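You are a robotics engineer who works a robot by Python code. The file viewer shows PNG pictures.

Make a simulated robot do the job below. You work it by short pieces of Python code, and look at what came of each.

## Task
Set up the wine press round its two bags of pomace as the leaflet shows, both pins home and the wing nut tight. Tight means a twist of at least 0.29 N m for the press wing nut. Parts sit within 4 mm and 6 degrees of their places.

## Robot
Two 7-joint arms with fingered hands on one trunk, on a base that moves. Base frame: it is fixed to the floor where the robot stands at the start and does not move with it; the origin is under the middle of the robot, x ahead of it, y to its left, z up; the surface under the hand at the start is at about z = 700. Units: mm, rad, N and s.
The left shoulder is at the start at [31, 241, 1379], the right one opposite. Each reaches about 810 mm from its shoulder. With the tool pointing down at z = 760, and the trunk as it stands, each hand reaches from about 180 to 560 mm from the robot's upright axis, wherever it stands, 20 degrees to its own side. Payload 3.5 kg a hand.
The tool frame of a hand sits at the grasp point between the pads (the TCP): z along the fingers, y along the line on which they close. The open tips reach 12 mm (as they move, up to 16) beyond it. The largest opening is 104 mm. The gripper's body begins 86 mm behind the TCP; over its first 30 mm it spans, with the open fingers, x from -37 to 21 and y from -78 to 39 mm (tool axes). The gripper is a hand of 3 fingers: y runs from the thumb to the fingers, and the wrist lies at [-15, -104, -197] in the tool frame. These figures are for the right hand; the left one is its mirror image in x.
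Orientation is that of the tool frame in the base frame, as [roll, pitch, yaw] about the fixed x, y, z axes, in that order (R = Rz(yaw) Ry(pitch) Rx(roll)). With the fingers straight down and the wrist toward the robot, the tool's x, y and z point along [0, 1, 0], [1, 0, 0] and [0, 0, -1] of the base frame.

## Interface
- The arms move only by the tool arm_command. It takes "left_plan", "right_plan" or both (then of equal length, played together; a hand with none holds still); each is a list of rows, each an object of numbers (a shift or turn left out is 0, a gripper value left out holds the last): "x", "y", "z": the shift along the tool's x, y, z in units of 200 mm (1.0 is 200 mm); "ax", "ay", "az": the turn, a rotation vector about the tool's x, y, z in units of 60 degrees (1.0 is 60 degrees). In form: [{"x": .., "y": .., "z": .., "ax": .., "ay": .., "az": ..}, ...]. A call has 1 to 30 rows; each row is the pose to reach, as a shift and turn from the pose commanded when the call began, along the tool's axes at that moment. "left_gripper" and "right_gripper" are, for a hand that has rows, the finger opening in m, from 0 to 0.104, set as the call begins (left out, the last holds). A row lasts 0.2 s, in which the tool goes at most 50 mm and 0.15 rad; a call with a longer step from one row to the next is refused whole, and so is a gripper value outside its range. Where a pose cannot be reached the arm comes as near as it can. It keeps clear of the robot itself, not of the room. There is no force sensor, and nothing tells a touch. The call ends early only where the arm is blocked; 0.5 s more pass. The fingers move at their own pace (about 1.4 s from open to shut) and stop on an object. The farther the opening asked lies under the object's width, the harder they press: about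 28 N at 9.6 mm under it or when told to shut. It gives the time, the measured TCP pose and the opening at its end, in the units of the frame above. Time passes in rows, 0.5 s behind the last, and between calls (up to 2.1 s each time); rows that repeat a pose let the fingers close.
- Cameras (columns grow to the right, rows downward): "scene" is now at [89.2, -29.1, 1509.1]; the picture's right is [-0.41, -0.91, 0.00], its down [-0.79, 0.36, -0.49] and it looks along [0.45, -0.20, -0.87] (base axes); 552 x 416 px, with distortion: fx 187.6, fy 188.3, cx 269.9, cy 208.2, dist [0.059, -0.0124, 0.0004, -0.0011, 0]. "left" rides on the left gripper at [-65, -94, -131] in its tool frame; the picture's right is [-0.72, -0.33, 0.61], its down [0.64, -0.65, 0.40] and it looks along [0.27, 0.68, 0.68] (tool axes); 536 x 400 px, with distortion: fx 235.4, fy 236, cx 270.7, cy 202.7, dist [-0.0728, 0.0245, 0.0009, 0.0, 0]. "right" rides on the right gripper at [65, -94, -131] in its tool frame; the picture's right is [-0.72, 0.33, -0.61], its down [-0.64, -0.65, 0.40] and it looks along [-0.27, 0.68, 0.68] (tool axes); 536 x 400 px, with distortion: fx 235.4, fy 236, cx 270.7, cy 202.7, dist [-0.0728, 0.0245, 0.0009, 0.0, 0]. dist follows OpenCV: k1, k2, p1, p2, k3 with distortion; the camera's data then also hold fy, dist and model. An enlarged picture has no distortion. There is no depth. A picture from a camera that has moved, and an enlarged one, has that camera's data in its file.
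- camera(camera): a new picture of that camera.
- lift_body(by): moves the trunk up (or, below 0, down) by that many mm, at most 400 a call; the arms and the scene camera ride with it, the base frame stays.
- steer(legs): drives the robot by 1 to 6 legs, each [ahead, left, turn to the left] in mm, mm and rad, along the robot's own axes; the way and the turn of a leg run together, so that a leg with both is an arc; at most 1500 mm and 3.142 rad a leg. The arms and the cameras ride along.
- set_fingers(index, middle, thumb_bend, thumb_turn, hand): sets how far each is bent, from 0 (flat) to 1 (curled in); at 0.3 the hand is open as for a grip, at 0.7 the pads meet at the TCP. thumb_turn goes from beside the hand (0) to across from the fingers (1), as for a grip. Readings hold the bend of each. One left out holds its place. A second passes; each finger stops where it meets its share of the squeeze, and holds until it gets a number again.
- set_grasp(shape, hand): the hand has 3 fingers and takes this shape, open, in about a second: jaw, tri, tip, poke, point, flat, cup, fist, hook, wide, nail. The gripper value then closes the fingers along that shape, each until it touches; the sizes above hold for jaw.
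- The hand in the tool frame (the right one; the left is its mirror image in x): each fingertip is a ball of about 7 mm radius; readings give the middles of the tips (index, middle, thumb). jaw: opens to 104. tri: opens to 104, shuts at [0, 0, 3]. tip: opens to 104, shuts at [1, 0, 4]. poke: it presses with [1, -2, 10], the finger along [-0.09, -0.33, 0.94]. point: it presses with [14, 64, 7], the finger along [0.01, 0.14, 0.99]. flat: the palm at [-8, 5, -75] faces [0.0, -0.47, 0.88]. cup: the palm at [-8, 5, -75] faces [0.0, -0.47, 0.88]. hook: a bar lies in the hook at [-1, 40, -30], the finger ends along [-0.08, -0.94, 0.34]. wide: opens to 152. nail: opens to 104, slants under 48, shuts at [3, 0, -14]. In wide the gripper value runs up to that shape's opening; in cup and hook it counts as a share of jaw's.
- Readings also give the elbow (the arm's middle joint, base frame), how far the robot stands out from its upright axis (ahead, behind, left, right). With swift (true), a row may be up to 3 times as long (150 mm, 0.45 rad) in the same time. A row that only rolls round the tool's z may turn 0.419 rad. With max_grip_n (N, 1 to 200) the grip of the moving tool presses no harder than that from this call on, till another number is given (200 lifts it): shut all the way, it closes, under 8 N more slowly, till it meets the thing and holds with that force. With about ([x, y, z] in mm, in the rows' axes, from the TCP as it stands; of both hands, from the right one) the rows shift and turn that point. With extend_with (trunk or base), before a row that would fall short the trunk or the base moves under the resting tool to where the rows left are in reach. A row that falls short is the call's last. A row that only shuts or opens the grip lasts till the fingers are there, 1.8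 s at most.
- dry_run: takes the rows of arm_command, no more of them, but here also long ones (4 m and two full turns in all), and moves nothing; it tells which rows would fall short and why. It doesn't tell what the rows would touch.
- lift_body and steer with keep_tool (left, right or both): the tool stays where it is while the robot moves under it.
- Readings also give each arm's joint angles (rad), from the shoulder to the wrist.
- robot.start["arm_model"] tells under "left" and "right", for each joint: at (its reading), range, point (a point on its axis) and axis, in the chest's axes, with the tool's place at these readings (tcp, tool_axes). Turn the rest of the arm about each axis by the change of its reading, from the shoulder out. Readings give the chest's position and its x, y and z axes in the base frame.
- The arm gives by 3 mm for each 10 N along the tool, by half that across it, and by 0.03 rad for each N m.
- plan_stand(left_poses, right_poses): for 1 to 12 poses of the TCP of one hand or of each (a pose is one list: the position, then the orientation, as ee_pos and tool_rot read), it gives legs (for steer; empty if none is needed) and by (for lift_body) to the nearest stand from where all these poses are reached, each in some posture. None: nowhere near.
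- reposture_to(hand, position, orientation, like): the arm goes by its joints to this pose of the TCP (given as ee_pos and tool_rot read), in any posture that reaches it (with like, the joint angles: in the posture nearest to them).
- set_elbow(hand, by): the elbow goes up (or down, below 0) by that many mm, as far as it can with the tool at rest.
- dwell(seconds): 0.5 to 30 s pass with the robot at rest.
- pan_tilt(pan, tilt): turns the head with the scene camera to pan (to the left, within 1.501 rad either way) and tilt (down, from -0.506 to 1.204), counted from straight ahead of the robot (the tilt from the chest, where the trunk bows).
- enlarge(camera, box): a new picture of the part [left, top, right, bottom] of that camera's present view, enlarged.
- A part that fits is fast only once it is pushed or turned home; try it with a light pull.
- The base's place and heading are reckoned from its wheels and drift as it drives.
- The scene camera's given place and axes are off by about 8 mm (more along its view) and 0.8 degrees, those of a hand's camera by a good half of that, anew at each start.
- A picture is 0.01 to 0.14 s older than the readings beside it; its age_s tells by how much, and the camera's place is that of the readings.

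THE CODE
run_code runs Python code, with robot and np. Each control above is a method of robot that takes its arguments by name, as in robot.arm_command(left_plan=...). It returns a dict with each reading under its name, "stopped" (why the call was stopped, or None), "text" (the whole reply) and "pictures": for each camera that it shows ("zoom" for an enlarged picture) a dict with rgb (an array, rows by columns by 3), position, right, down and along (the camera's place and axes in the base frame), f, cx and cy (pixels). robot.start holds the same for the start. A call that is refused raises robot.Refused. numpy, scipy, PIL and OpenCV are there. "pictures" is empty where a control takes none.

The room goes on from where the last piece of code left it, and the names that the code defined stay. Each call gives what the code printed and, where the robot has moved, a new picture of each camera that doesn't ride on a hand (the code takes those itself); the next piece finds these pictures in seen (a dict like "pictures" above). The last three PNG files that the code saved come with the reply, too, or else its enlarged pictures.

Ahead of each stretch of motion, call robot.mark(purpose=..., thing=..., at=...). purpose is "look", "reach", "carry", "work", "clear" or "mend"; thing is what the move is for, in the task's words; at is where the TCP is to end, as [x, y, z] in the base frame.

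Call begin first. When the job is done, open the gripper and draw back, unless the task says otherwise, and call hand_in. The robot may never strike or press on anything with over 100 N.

Request:
begin()

```text
The code runs in /workdir/runs/start0.
time: 0.0
left_ee_pos: [345.1, -23.7, 1027.3]
left_tool_rot: [-3.141, 0.0, 1.572]
left_grip_width: 103.6
left_shape: jaw
left_bend: [0.3, 0.3, 0.3, 0.97]
left_fingertips: [[-5.7, 58.0, 3.0], [11.5, 58.2, 4.0], [0.6, -59.2, 1.7]]
left_joint angles: [0.243, -0.063, -0.937, 2.009, -0.391, -1.772, 0.798]
left_elbow: [110.9, 198.7, 1093.2]
right_ee_pos: [288.4, -408.9, 1006.9]
right_tool_rot: [-3.142, 0.001, 1.572]
right_grip_width: 103.6
right_shape: jaw
right_bend: [0.3, 0.3, 0.3, 0.97]
right_fingertips: [[6.0, 57.3, 3.0], [-12.1, 58.8, 4.6], [-0.3, -58.6, 1.1]]
right_joint angles: [-0.784, 0.84, 0.464, 2.278, 0.705, -0.929, 0.325]
right_elbow: [-91.1, -476.9, 1228.7]
trunk travel left (down, up): [-474.0, 280.0]
robot x, y, heading: [1.1, 2.7, 0.001]
stands out: [422.0, 240.0, 302.0, 546.0]
chest position: [10.8, 0.4, 1378.6]
chest axes: [[0.9995, 0.0, -0.0305], [0.0, 1.0, 0.0], [0.0305, 0.0, 0.9995]]
head pan, tilt: [-0.422, 1.056]
at 0 s; pictures: scene
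```

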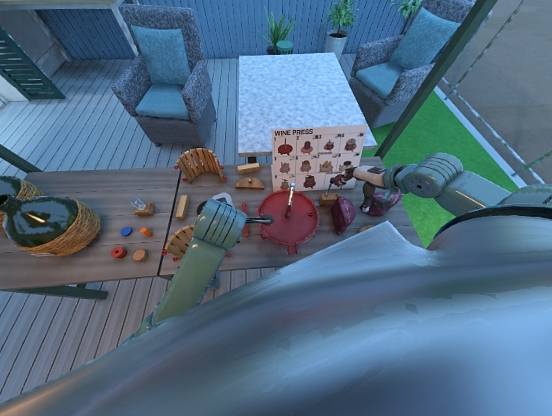

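```python
from PIL import Image
import json
print({k:v for k,v in robot.start.items() if k not in ('pictures','text')})
def save(p,name,scale=1):
    im=Image.fromarray(p['rgb'])
    if scale!=1: im=im.resize((int(im.width*scale),int(im.height*scale)),Image.LANCZOS)
    im.save(name)
r=robot.enlarge(camera='scene',box=[265,120,370,200])
print(r['text'])
z=r['pictures']['zoom']; print({k:v for k,v in z.items() if k!='rgb'}, z['rgb'].shape)
save(z,'a.png',2)
r=robot.enlarge(camera='scene',box=[160,135,290,270]);save(r['pictures']['zoom'],'b.png',2)
r=robot.enlarge(camera='scene',box=[250,160,410,270]);save(r['pictures']['zoom'],'c.png',2)
```

```text
{'stopped': None, 'time': 0.0, 'left_ee_pos': [345.1, -23.7, 1027.3], 'left_tool_rot': [-3.141, 0.0, 1.572], 'left_grip_width': 103.6, 'left_shape': 'jaw', 'left_bend': [0.3, 0.3, 0.3, 0.97], 'left_fingertips': [[-5.7, 58.0, 3.0], [11.5, 58.2, 4.0], [0.6, -59.2, 1.7]], 'left_joint angles': [0.243, -0.063, -0.937, 2.009, -0.391, -1.772, 0.798], 'left_elbow': [110.9, 198.7, 1093.2], 'right_ee_pos': [288.4, -408.9, 1006.9], 'right_tool_rot': [-3.142, 0.001, 1.572], 'right_grip_width': 103.6, 'right_shape': 'jaw', 'right_bend': [0.3, 0.3, 0.3, 0.97], 'right_fingertips': [[6.0, 57.3, 3.0], [-12.1, 58.8, 4.6], [-0.3, -58.6, 1.1]], 'right_joint angles': [-0.784, 0.84, 0.464, 2.278, 0.705, -0.929, 0.325], 'right_elbow': [-91.1, -476.9, 1228.7], 'trunk travel left (down, up)': [-474.0, 280.0], 'robot x, y, heading': [1.1, 2.7, 0.001], 'stands out': [422.0, 240.0, 302.0, 546.0], 'chest position': [10.8, 0.4, 1378.6], 'chest axes': [[0.9995, 0.0, -0.0305], [0.0, 1.0, 0.0], [0.0305, 0.0, 0.9995]], 'head pan, tilt': [-0.422, 1.056], 'arm_model': {'left': {'at': [0.24208, -0.06283, -0.93689, 2.00852, -0.39026, -1.77186, 0.79831], 'range':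 [[-1.15192, 2.96706], [-0.40143, 2.56563], [-2.56563, 2.56563], [0.03491, 2.51327], [-2.86234, 2.86234], [-2.00713, 2.00713], [-3.00197, 3.00197]], 'point': [[20.0, 173.5, 0.0], [20.0, 240.5, 0.0], [41.6, 234.8, -87.7], [108.3, 198.5, -286.7], [157.8, 124.5, -257.6], [235.1, -8.3, -147.1], [269.5, -8.3, -190.0]], 'axis': [[0.0, -1.0, 0.0], [0.9708, 0.0, 0.2397], [-0.2392, 0.0629, 0.9689], [-0.7912, -0.5911, -0.157], [-0.4084, 0.7017, -0.5838], [-0.5586, -0.6979, -0.4482], [-0.6258, 0.0, 0.7799]], 'slides': [False, False, False, False, False, False, False], 'tcp': [345.5, -23.4, -341.1], 'tool_axes': [[0.0, 1.0, 0.0], [0.9995, 0.0, 0.0304], [0.0304, 0.0, -0.9995]]}, 'right': {'at': [-0.78313, 0.83985, 0.46408, 2.27696, 0.70581, -0.92764, 0.32393], 'range': [[-1.15192, 2.96706], [-0.40143, 2.56563], [-2.56563, 2.56563], [0.03491, 2.51327], [-2.86234, 2.86234], [-2.00713, 2.00713], [-3.00197, 3.00197]], 'point': [[20.0, -173.5, 0.0], [20.0, -240.5, 0.0], [-22.6, -307.9, -42.8], [-97.1, -473.7, -154.0], [-5.1, -472.7, -171.1], [177.9, -424.3, -169.8], [212.4, -424.3, -212.8]], 'axis': [[0.0, -1.0, 0.0], [-0.7087, 0.0, 0.7056], [-0.471, -0.7446, -0.473], [0.1525, -0.5969, 0.7877], [0.9667, 0.2559, 0.0067], [0.2494, -0.9475, 0.2], [0.6257, 0.0001, -0.78]], 'slides': [False, False, False, False, False, False, False], 'tcp': [288.3, -409.2, -363.9], 'tool_axes': [[-0.0012, 1.0, -0.0009], [0.9995, 0.0012, 0.0303], [0.0303, -0.0008, -0.9995]]}}}
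5.30 times; it has an f, cx and cy of its own
{'position': array([  89.2,  -29.1, 1509.1]), 'right': array([-0.4092, -0.9125,  0.    ]), 'down': array([-0.7941,  0.3561, -0.4926]), 'along': array([ 0.4495, -0.2016, -0.8703]), 'f': 993.4, 'cx': 27.4, 'cy': 460.0, 'age_s': 0.026} (417, 552, 3)
at 0 s; pictures: a.png, b.png, c.png
```

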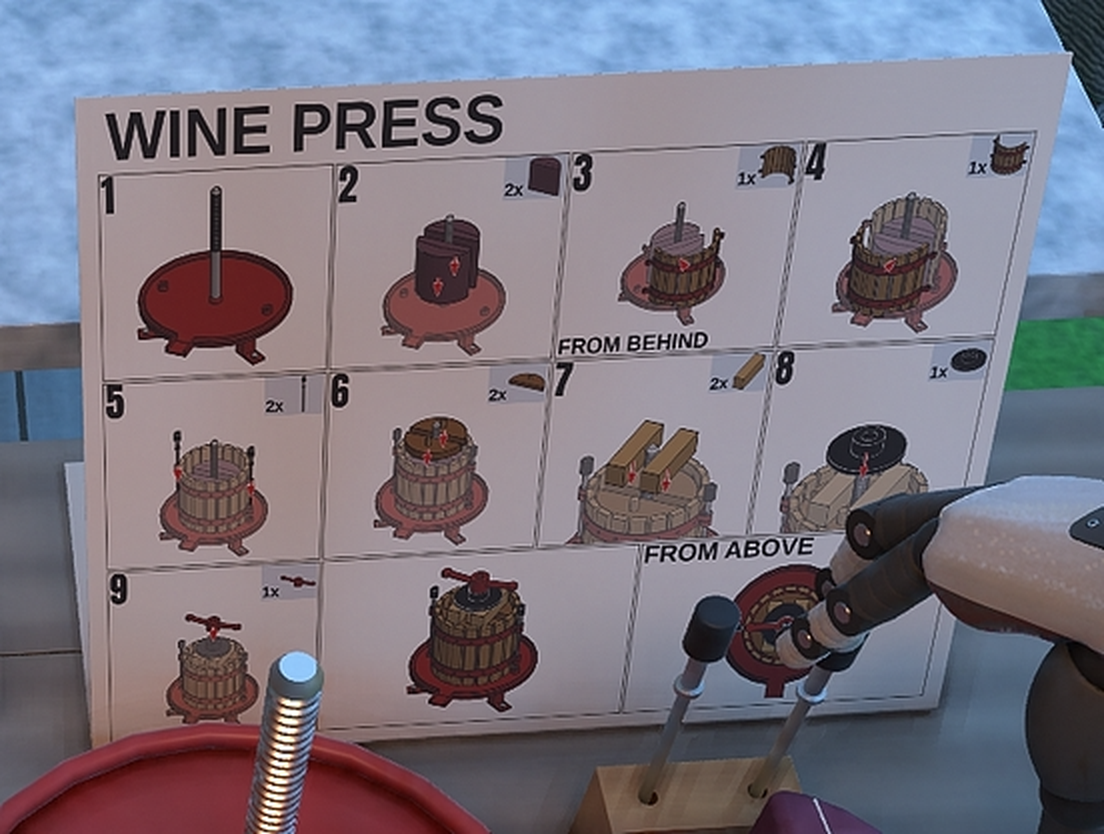

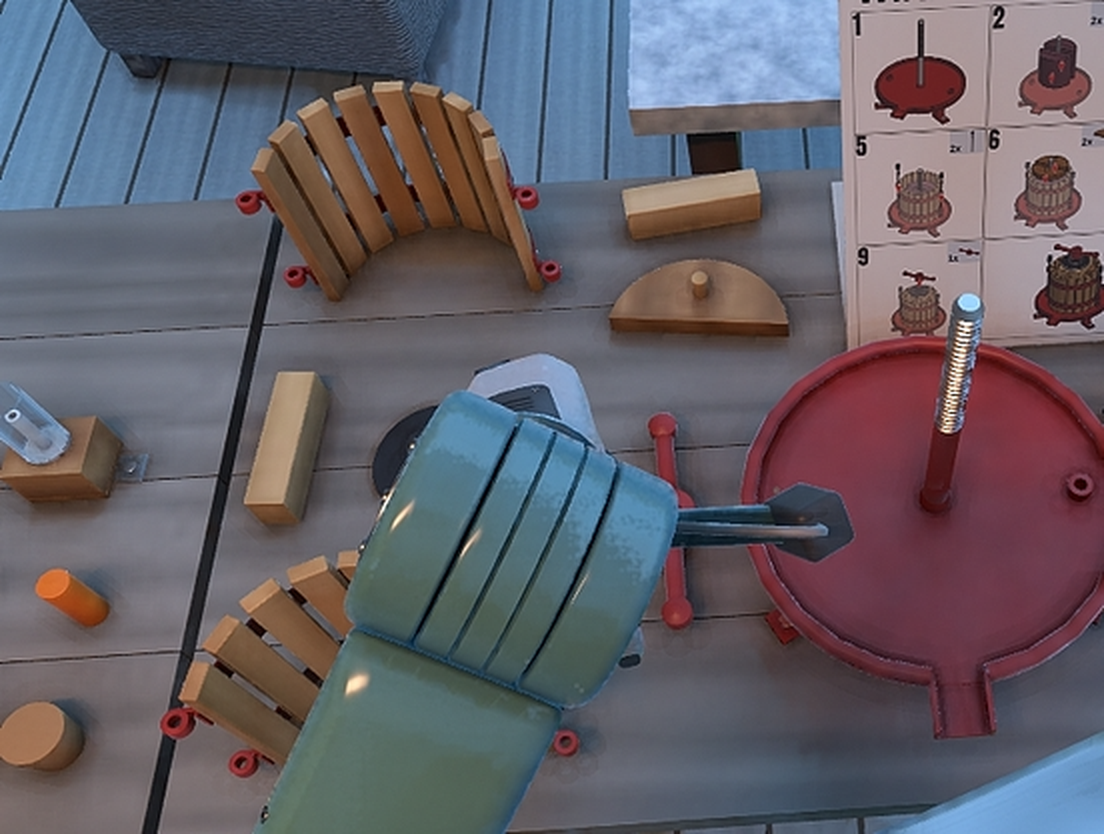

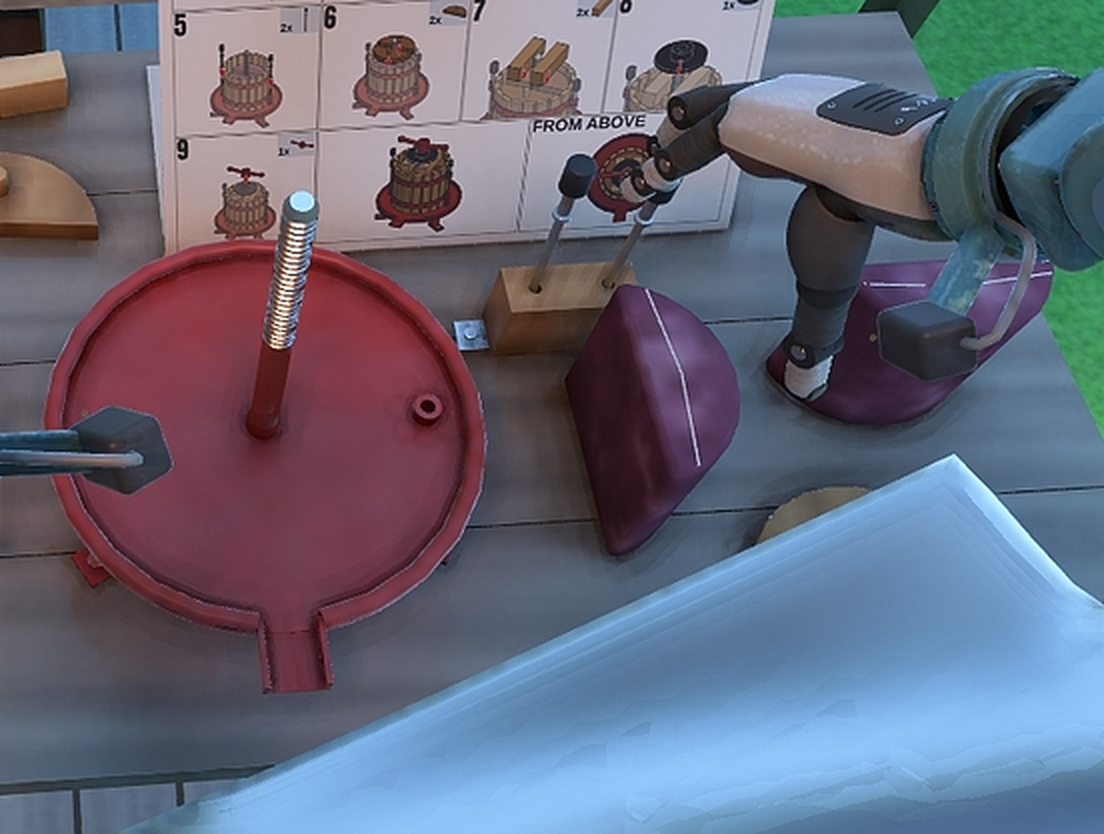

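```python
for c in ['left','right']:
    r=robot.camera(camera=c); p=r['pictures'][c]; save(p,c+'.png',2)
    print({k:v for k,v in p.items() if k!='rgb'})
r=robot.enlarge(camera='scene',box=[272,130,322,170]);save(r['pictures']['zoom'],'a.png',2)
```

```text
{'position': array([ 252.4,  -88.9, 1158.9]), 'right': array([-0.3259, -0.72  , -0.6128]), 'down': array([-0.6526,  0.6403, -0.4052]), 'along': array([ 0.684 ,  0.2678, -0.6785]), 'f': 235.4, 'cx': 270.7, 'cy': 202.7, 'fy': 236.0, 'dist': array([-0.0728,  0.0245,  0.0009,  0.    ,  0.    ]), 'model': 'radial', 'age_s': 0.043}
{'position': array([ 194.9, -344.9, 1138.8]), 'right': array([ 0.3282, -0.7175,  0.6144]), 'down': array([-0.6511, -0.643 , -0.4032]), 'along': array([ 0.6844, -0.2677, -0.6782]), 'f': 235.4, 'cx': 270.7, 'cy': 202.7, 'fy': 236.0, 'dist': array([-0.0728,  0.0245,  0.0009,  0.    ,  0.    ]), 'model': 'radial', 'age_s': 0.036}
at 0 s; pictures: left.png, right.png, a.png
```

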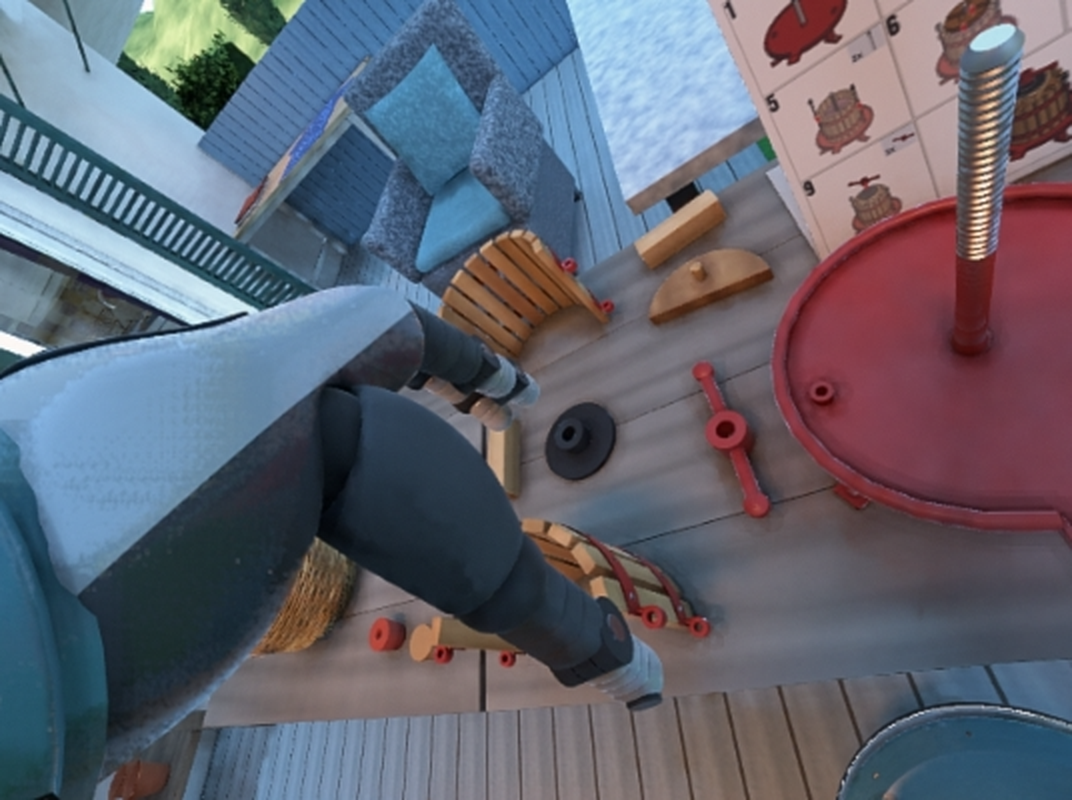

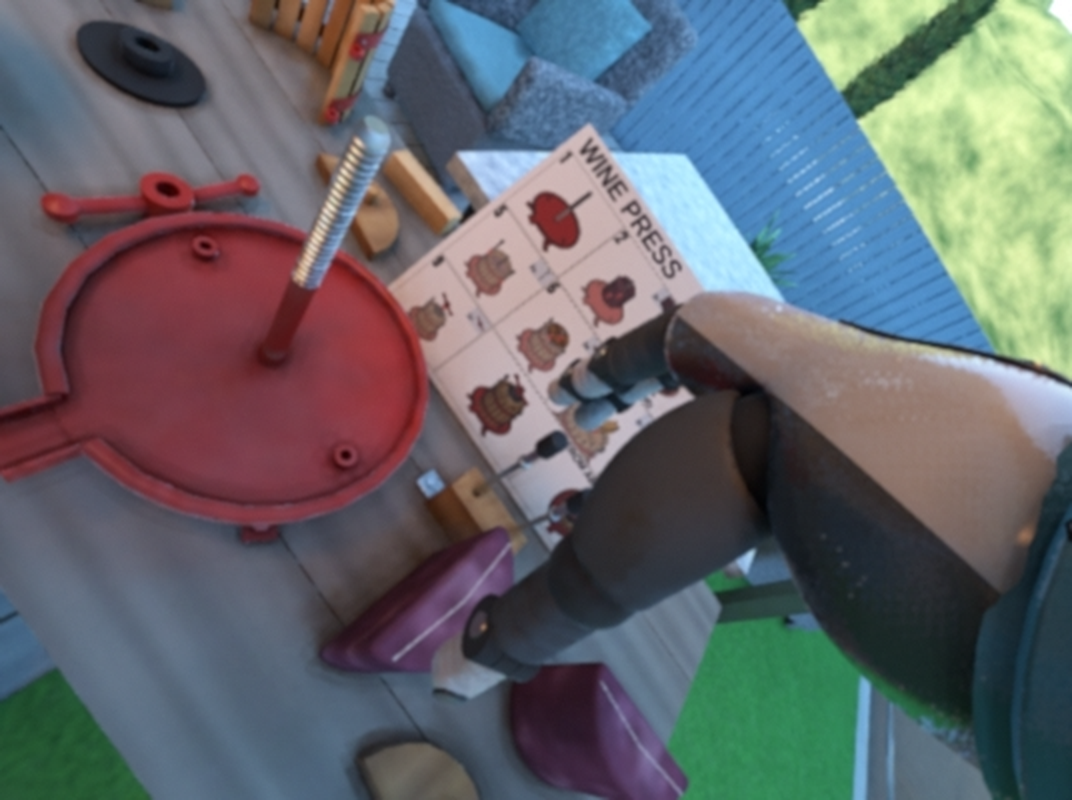

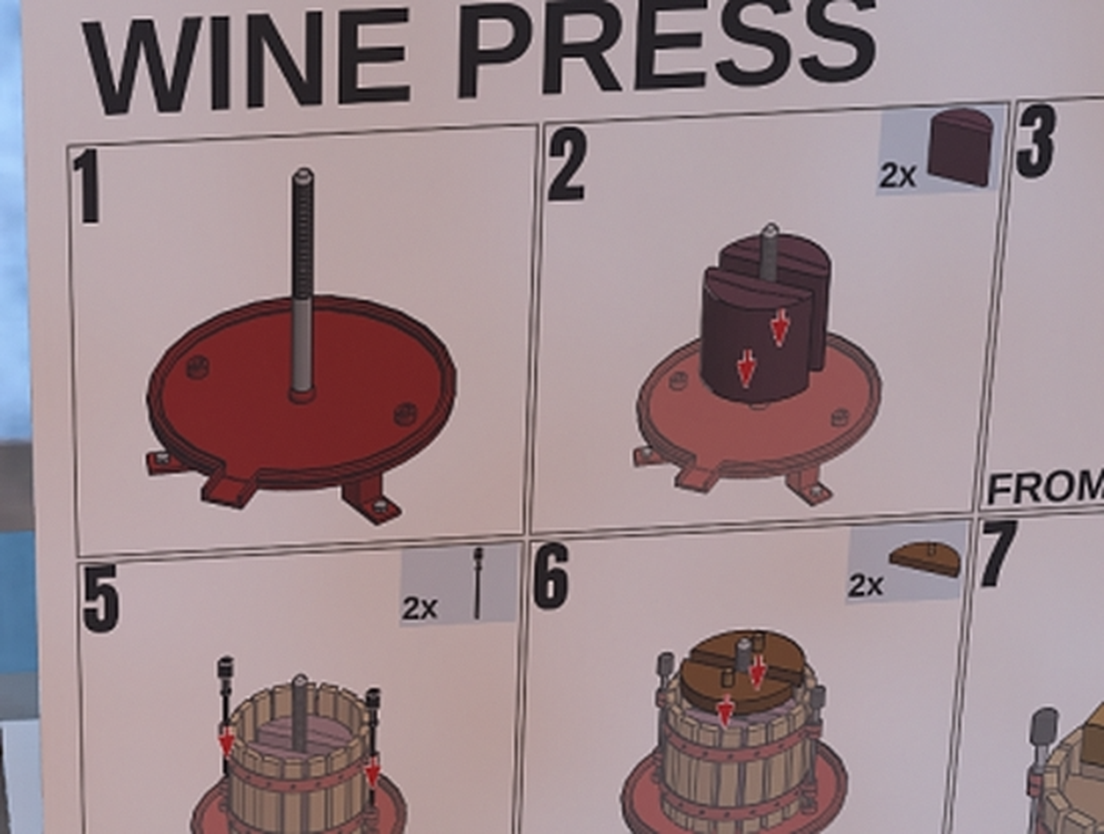

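```python
r=robot.enlarge(camera='scene',box=[315,128,365,168]);save(r['pictures']['zoom'],'a.png',2)
r=robot.enlarge(camera='scene',box=[310,150,360,190]);save(r['pictures']['zoom'],'b.png',2)
r=robot.enlarge(camera='scene',box=[272,155,322,195]);save(r['pictures']['zoom'],'c.png',2)
```

```text
at 0 s; pictures: a.png, b.png, c.png
```

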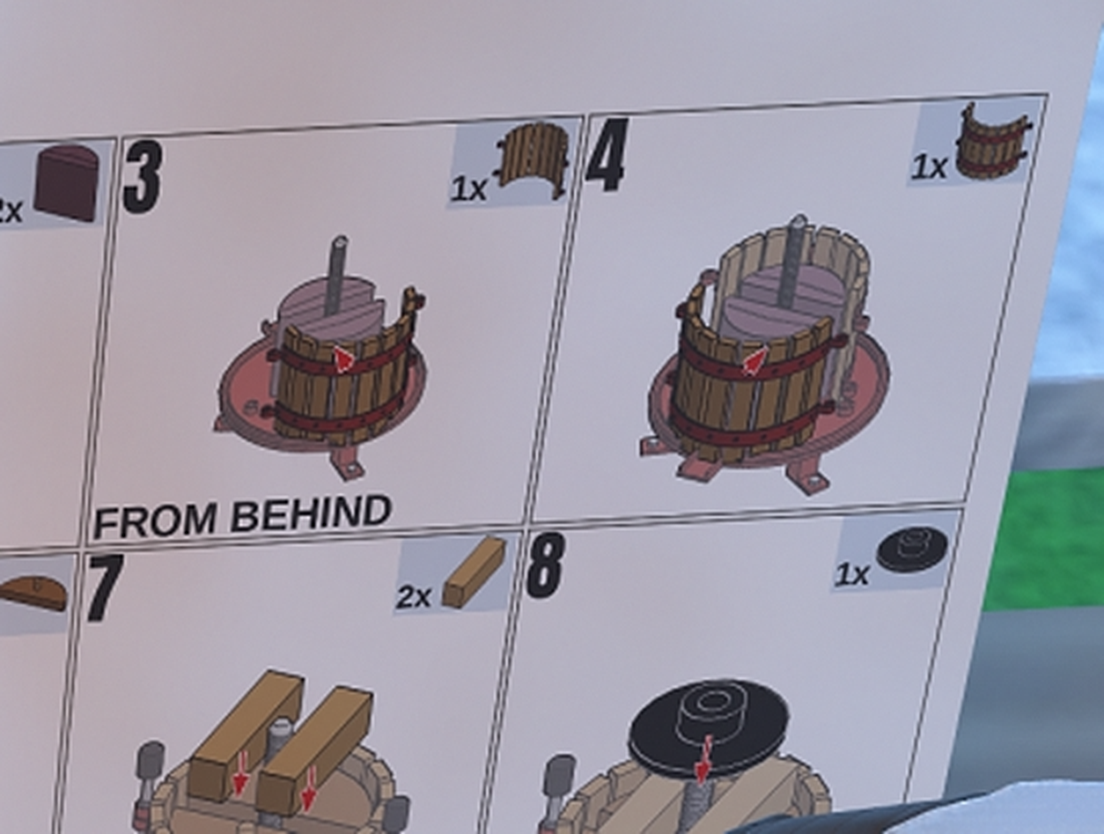

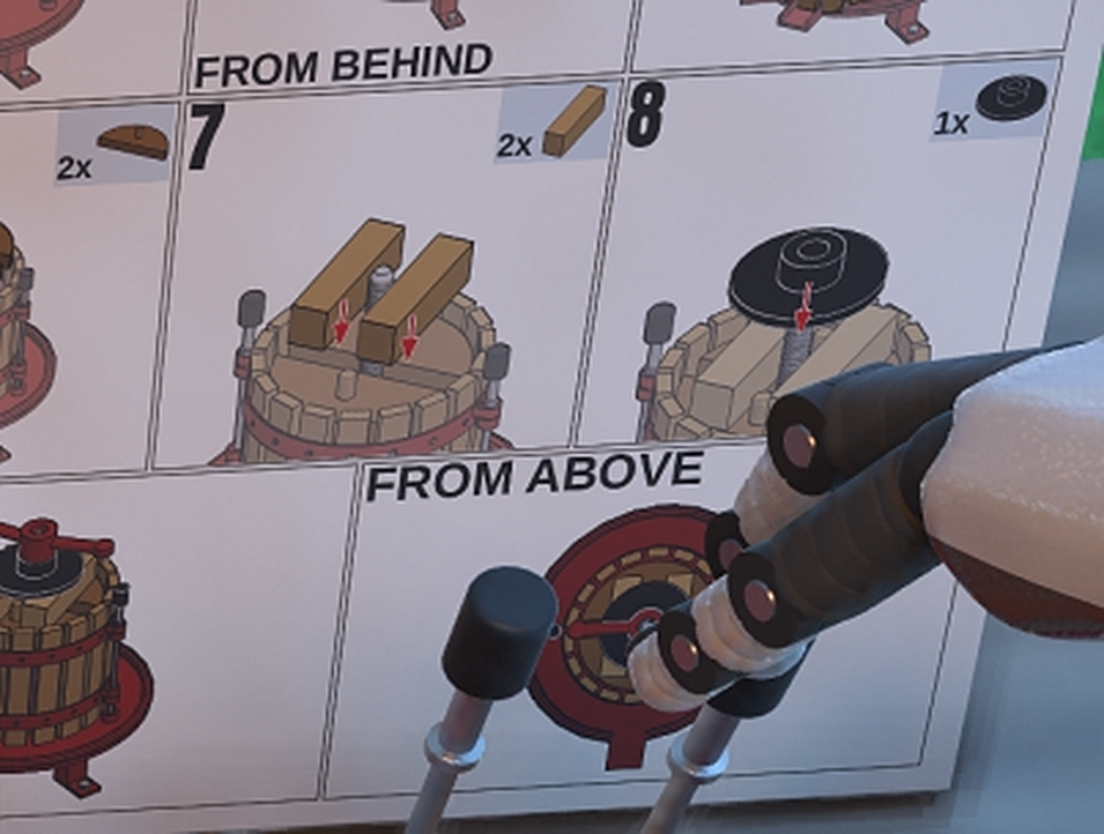

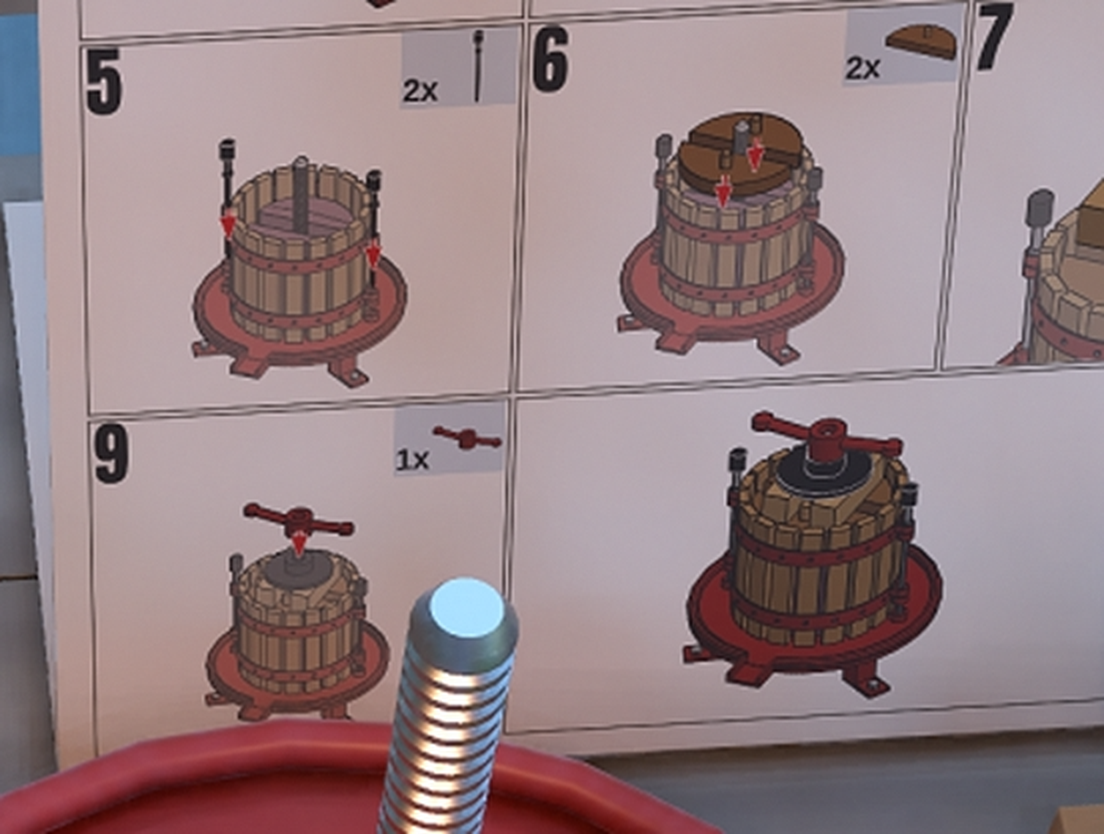

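```python
import cv2
from scipy.spatial.transform import Rotation as Rot
from PIL import ImageDraw
np.set_printoptions(precision=2,suppress=True,linewidth=150)
P={}
def zoom(cam,box,name,scale=2,grid=False):
    r=robot.enlarge(camera=cam,box=list(box)); p=r['pictures']['zoom']; p['cam']=cam; p['scale']=scale; P[name]=p
    im=Image.fromarray(p['rgb']); im=im.resize((im.width*scale,im.height*scale),Image.LANCZOS)
    im.save(name+'.png'); return p
def ray(p,u,v):
    s=p.get('scale',1); u=(u+0.5)/s-0.5; v=(v+0.5)/s-0.5
    if 'dist' in p and p['dist'] is not None:
        K=np.array([[p['f'],0,p['cx']],[0,p.get('fy',p['f']),p['cy']],[0,0,1.]])
        x,y=cv2.undistortPoints(np.array([[[u,v]]],float),K,np.array(p['dist'],float))[0,0]
    else:
        x=(u-p['cx'])/p['f']; y=(v-p['cy'])/p.get('fy',p['f'])
    d=x*np.array(p['right'])+y*np.array(p['down'])+np.array(p['along'])
    return np.array(p['position'],float),d/np.linalg.norm(d)
def onz(n,u,v,z):
    o,d=ray(P[n],u,v); return o+d*(z-o[2])/d[2]
def tri(*obs):
    A=np.zeros((3,3));b=np.zeros(3);rs=[]
    for n,u,v in obs:
        o,d=ray(P[n],u,v); M=np.eye(3)-np.outer(d,d);A+=M;b+=M@o;rs.append((o,M))
    x=np.linalg.solve(A,b); return x,[round(float(np.linalg.norm(M@(x-o))),1) for o,M in rs]
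def proj(p,X):
    if isinstance(p,str): p=P[p]
    X=np.atleast_2d(X)-np.array(p['position']); a=X@np.array(p['along']); x=X@np.array(p['right'])/a; y=X@np.array(p['down'])/a
    if 'dist' in p and p['dist'] is not None:
        k1,k2,p1,p2,k3=p['dist']; r2=x*x+y*y; f=1+k1*r2+k2*r2**2+k3*r2**3
        x,y=x*f+2*p1*x*y+p2*(r2+2*x*x), y*f+p1*(r2+2*y*y)+2*p2*x*y
    s=p.get('scale',1)
    return np.stack([(x*p['f']+p['cx']+0.5)*s-0.5,(y*p.get('fy',p['f'])+p['cy']+0.5)*s-0.5],1)
zoom('scene',[245,175,335,260],'s_tray')
zoom('left',[370,0,536,280],'l_tray')
zoom('right',[0,50,240,280],'r_tray')
```

```text
at 0 s; pictures: s_tray.png, l_tray.png, r_tray.png
```

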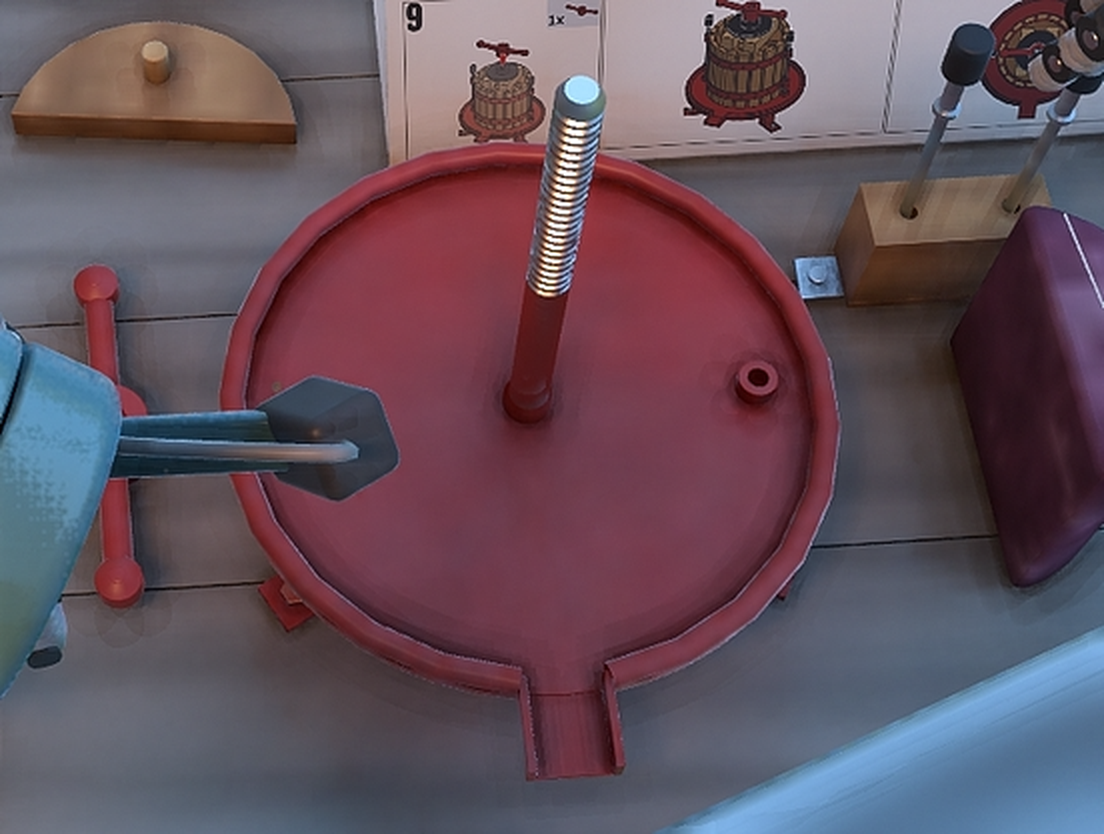

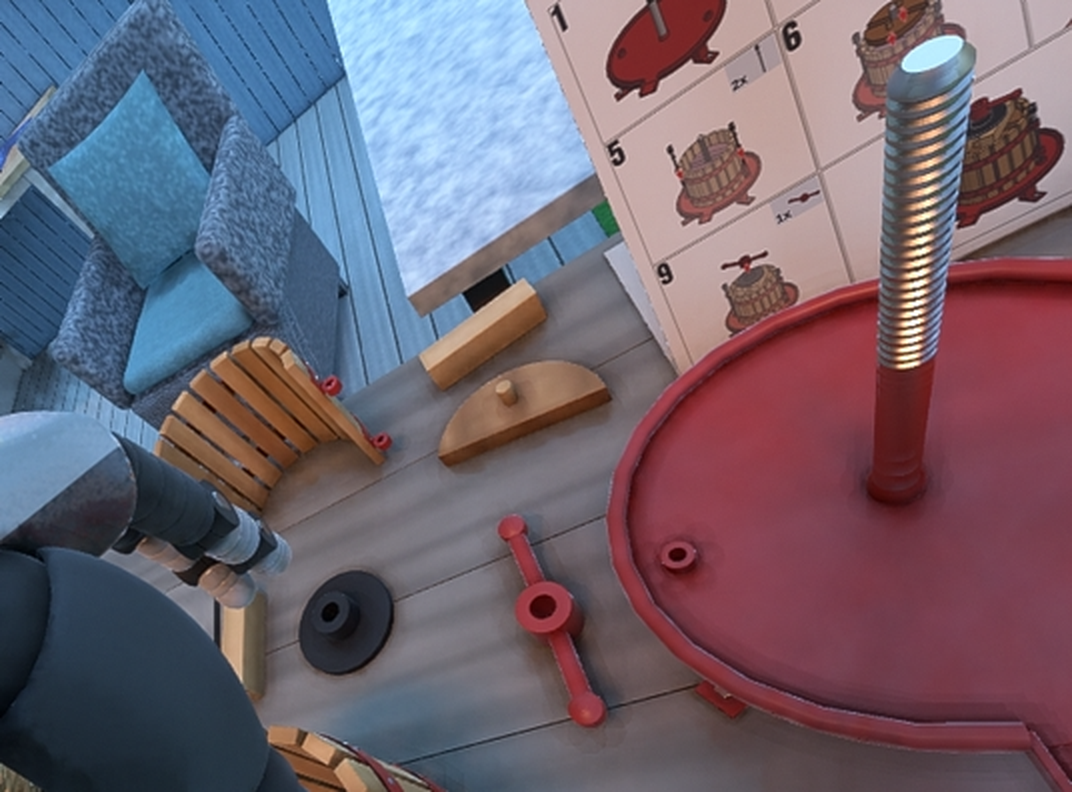

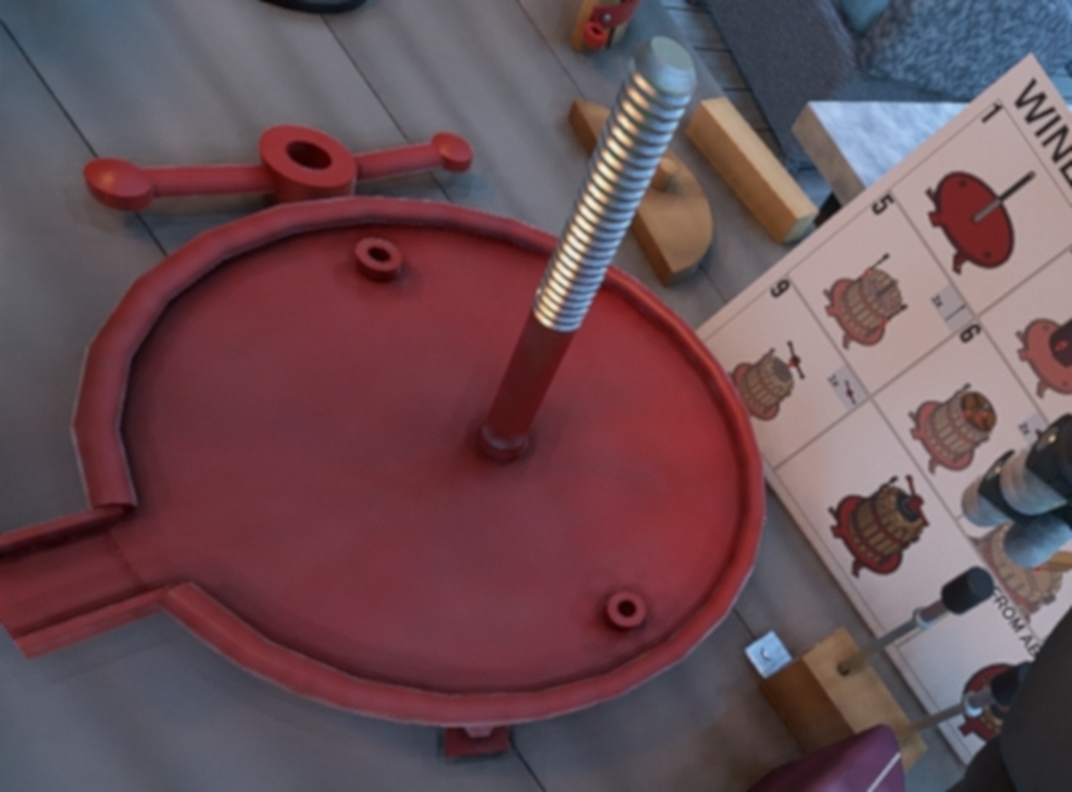

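```python
S,L,R='s_tray','l_tray','r_tray'
pts={'top':[(S,581,90),(L,933,53),(R,667,55)],
'sockR':[(S,758,378),(R,626,608)],
'sockL':[(L,678,554),(R,379,254)],
'nut':[(L,544,606),(R,308,154)],
'ballfar':[(S,97,285),(L,513,529),(R,452,152)],
'ballnear':[(S,119,582),(L,587,709),(R,118,184)],
'knob':[(S,155,50),(L,504,386),(R,668,168)],
'boardL':[(S,11,114),(L,440,455),(R,573,101)],
'boardR':[(S,296,123),(L,607,386),(R,671,276)],
'pinhole':[(S,909,212),(R,846,668)],
'bolt':[(S,817,274),(R,768,653)],
'spout':[(S,623,768),(R,20,647)],
}
for k,v in pts.items(): print(k,tri(*v))
print(tri(*pts['top'][:2]),tri(*pts['top'][1:]),tri(*pts['top'][::2]))
zoom('scene',[315,170,410,245],'s_bags')
zoom('right',[140,220,370,400],'r_bags')
zoom('scene',[165,140,245,200],'s_half1')
```

```text
top (array([ 407.42, -258.49,  993.5 ]), [1.8, 1.7, 0.1])
sockR (array([ 374.9 , -357.06,  766.49]), [1.0, 1.0])
sockL (array([ 443.78, -161.04,  768.9 ]), [1.1, 1.1])
nut (array([490.1 , -82.41, 731.81]), [0.8, 0.8])
ballfar (array([ 567.27, -103.9 ,  722.61]), [1.8, 1.9, 0.2])
ballnear (array([417.27, -59.72, 721.44]), [1.3, 1.0, 0.4])
knob (array([ 680.52, -179.68,  737.42]), [1.3, 1.1, 0.4])
boardL (array([ 687.46, -100.25,  717.48]), [1.1, 0.5, 1.0])
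boardR (array([ 622.42, -233.93,  715.41]), [1.4, 0.7, 0.7])
pinhole (array([ 427.24, -473.23,  760.65]), [2.7, 2.7])
bolt (array([ 439.97, -444.28,  699.99]), [0.9, 0.9])
spout (array([ 242.16, -217.63,  760.55]), [0.0, 0.0])
(array([ 406.82, -257.9 ,  994.36]), [1.7, 1.7]) (array([ 405.84, -258.96,  993.93]), [0.5, 0.5]) (array([ 409.47, -257.98,  992.38]), [0.4, 0.4])
at 0 s; pictures: s_bags.png, r_bags.png, s_half1.png
```

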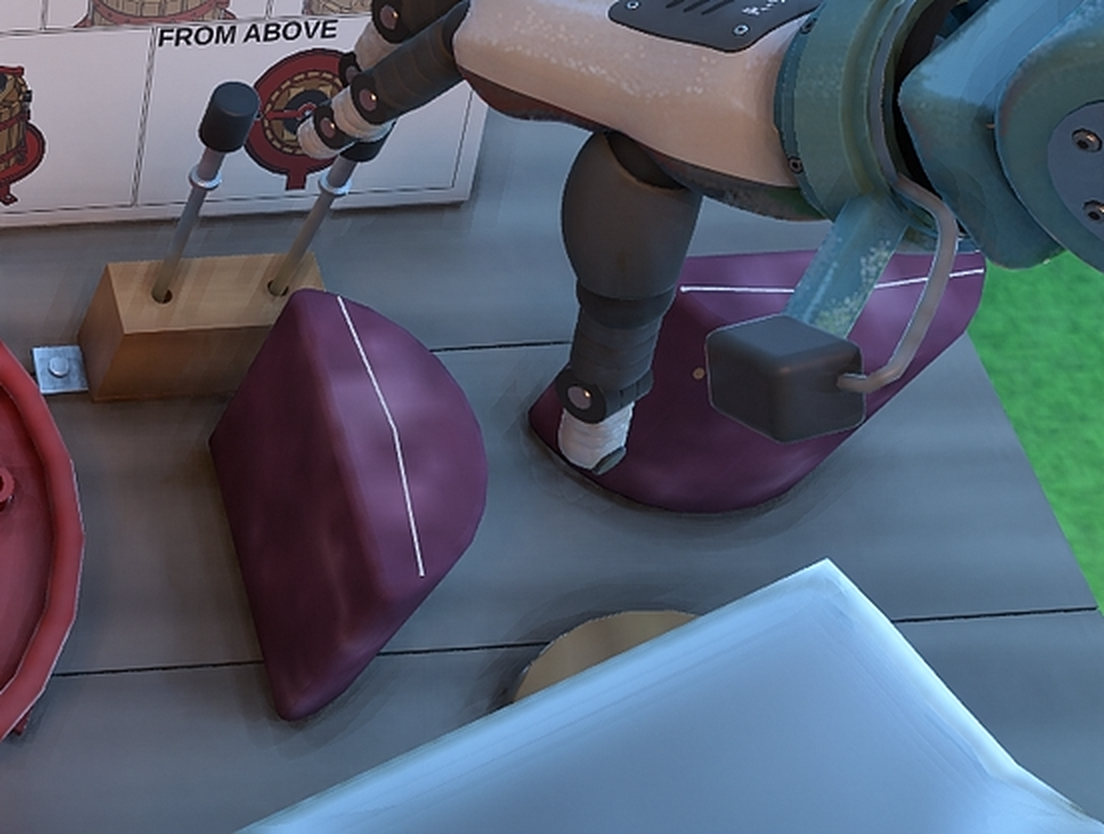

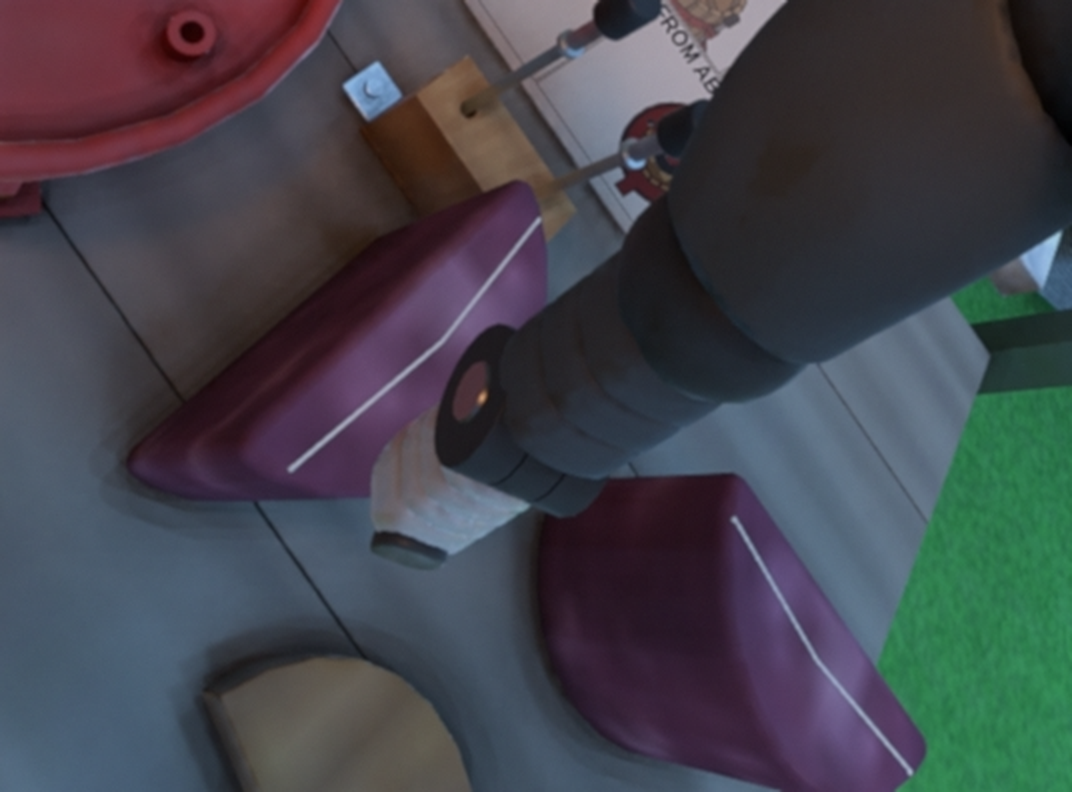

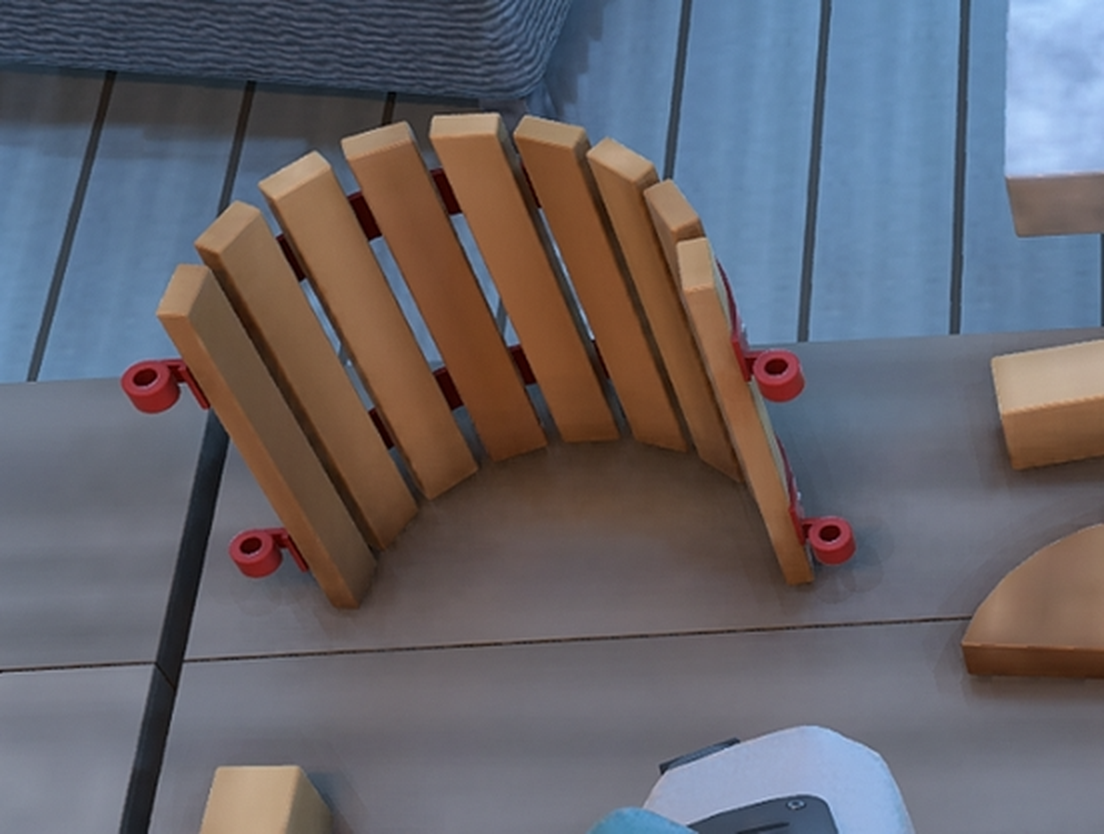

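```python
S,R='s_bags','r_bags'
for k,v in {'b1a':[(S,339,297),(R,540,219)],'b1m':[(S,396,431),(R,443,341)],'b1b':[(S,422,575),(R,291,470)],
 'b2a':[(S,682,289),(R,734,519)],'b2b':[(S,983,271),(R,911,773)],'pin1col':[(S,205,180),(R,570,45)],'pin2col':[(S,335,186),(R,634,153)],'hole':[(S,161,296),(R,471,108)]}.items(): print(k,tri(*v))
zoom('left',[205,100,325,190],'l_half1')
zoom('left',[185,240,365,360],'l_half2')
zoom('scene',[150,215,240,275],'s_half2')
```

```text
b1a (array([ 368.8 , -496.63,  825.11]), [1.9, 1.9])
b1m (array([ 313.19, -485.47,  818.05]), [2.1, 2.1])
b1b (array([ 260.27, -462.64,  809.58]), [0.8, 0.8])
b2a (array([ 292.66, -560.41,  894.47]), [1.4, 1.4])
b2b (array([ 272.08, -711.75,  844.57]), [2.7, 2.7])
pin1col (array([ 428.41, -468.95,  842.51]), [2.0, 2.0])
pin2col (array([ 402.33, -509.64,  849.11]), [2.6, 2.6])
hole (array([ 427.36, -472.74,  760.43]), [2.8, 2.8])
at 0 s; pictures: l_half1.png, l_half2.png, s_half2.png
```

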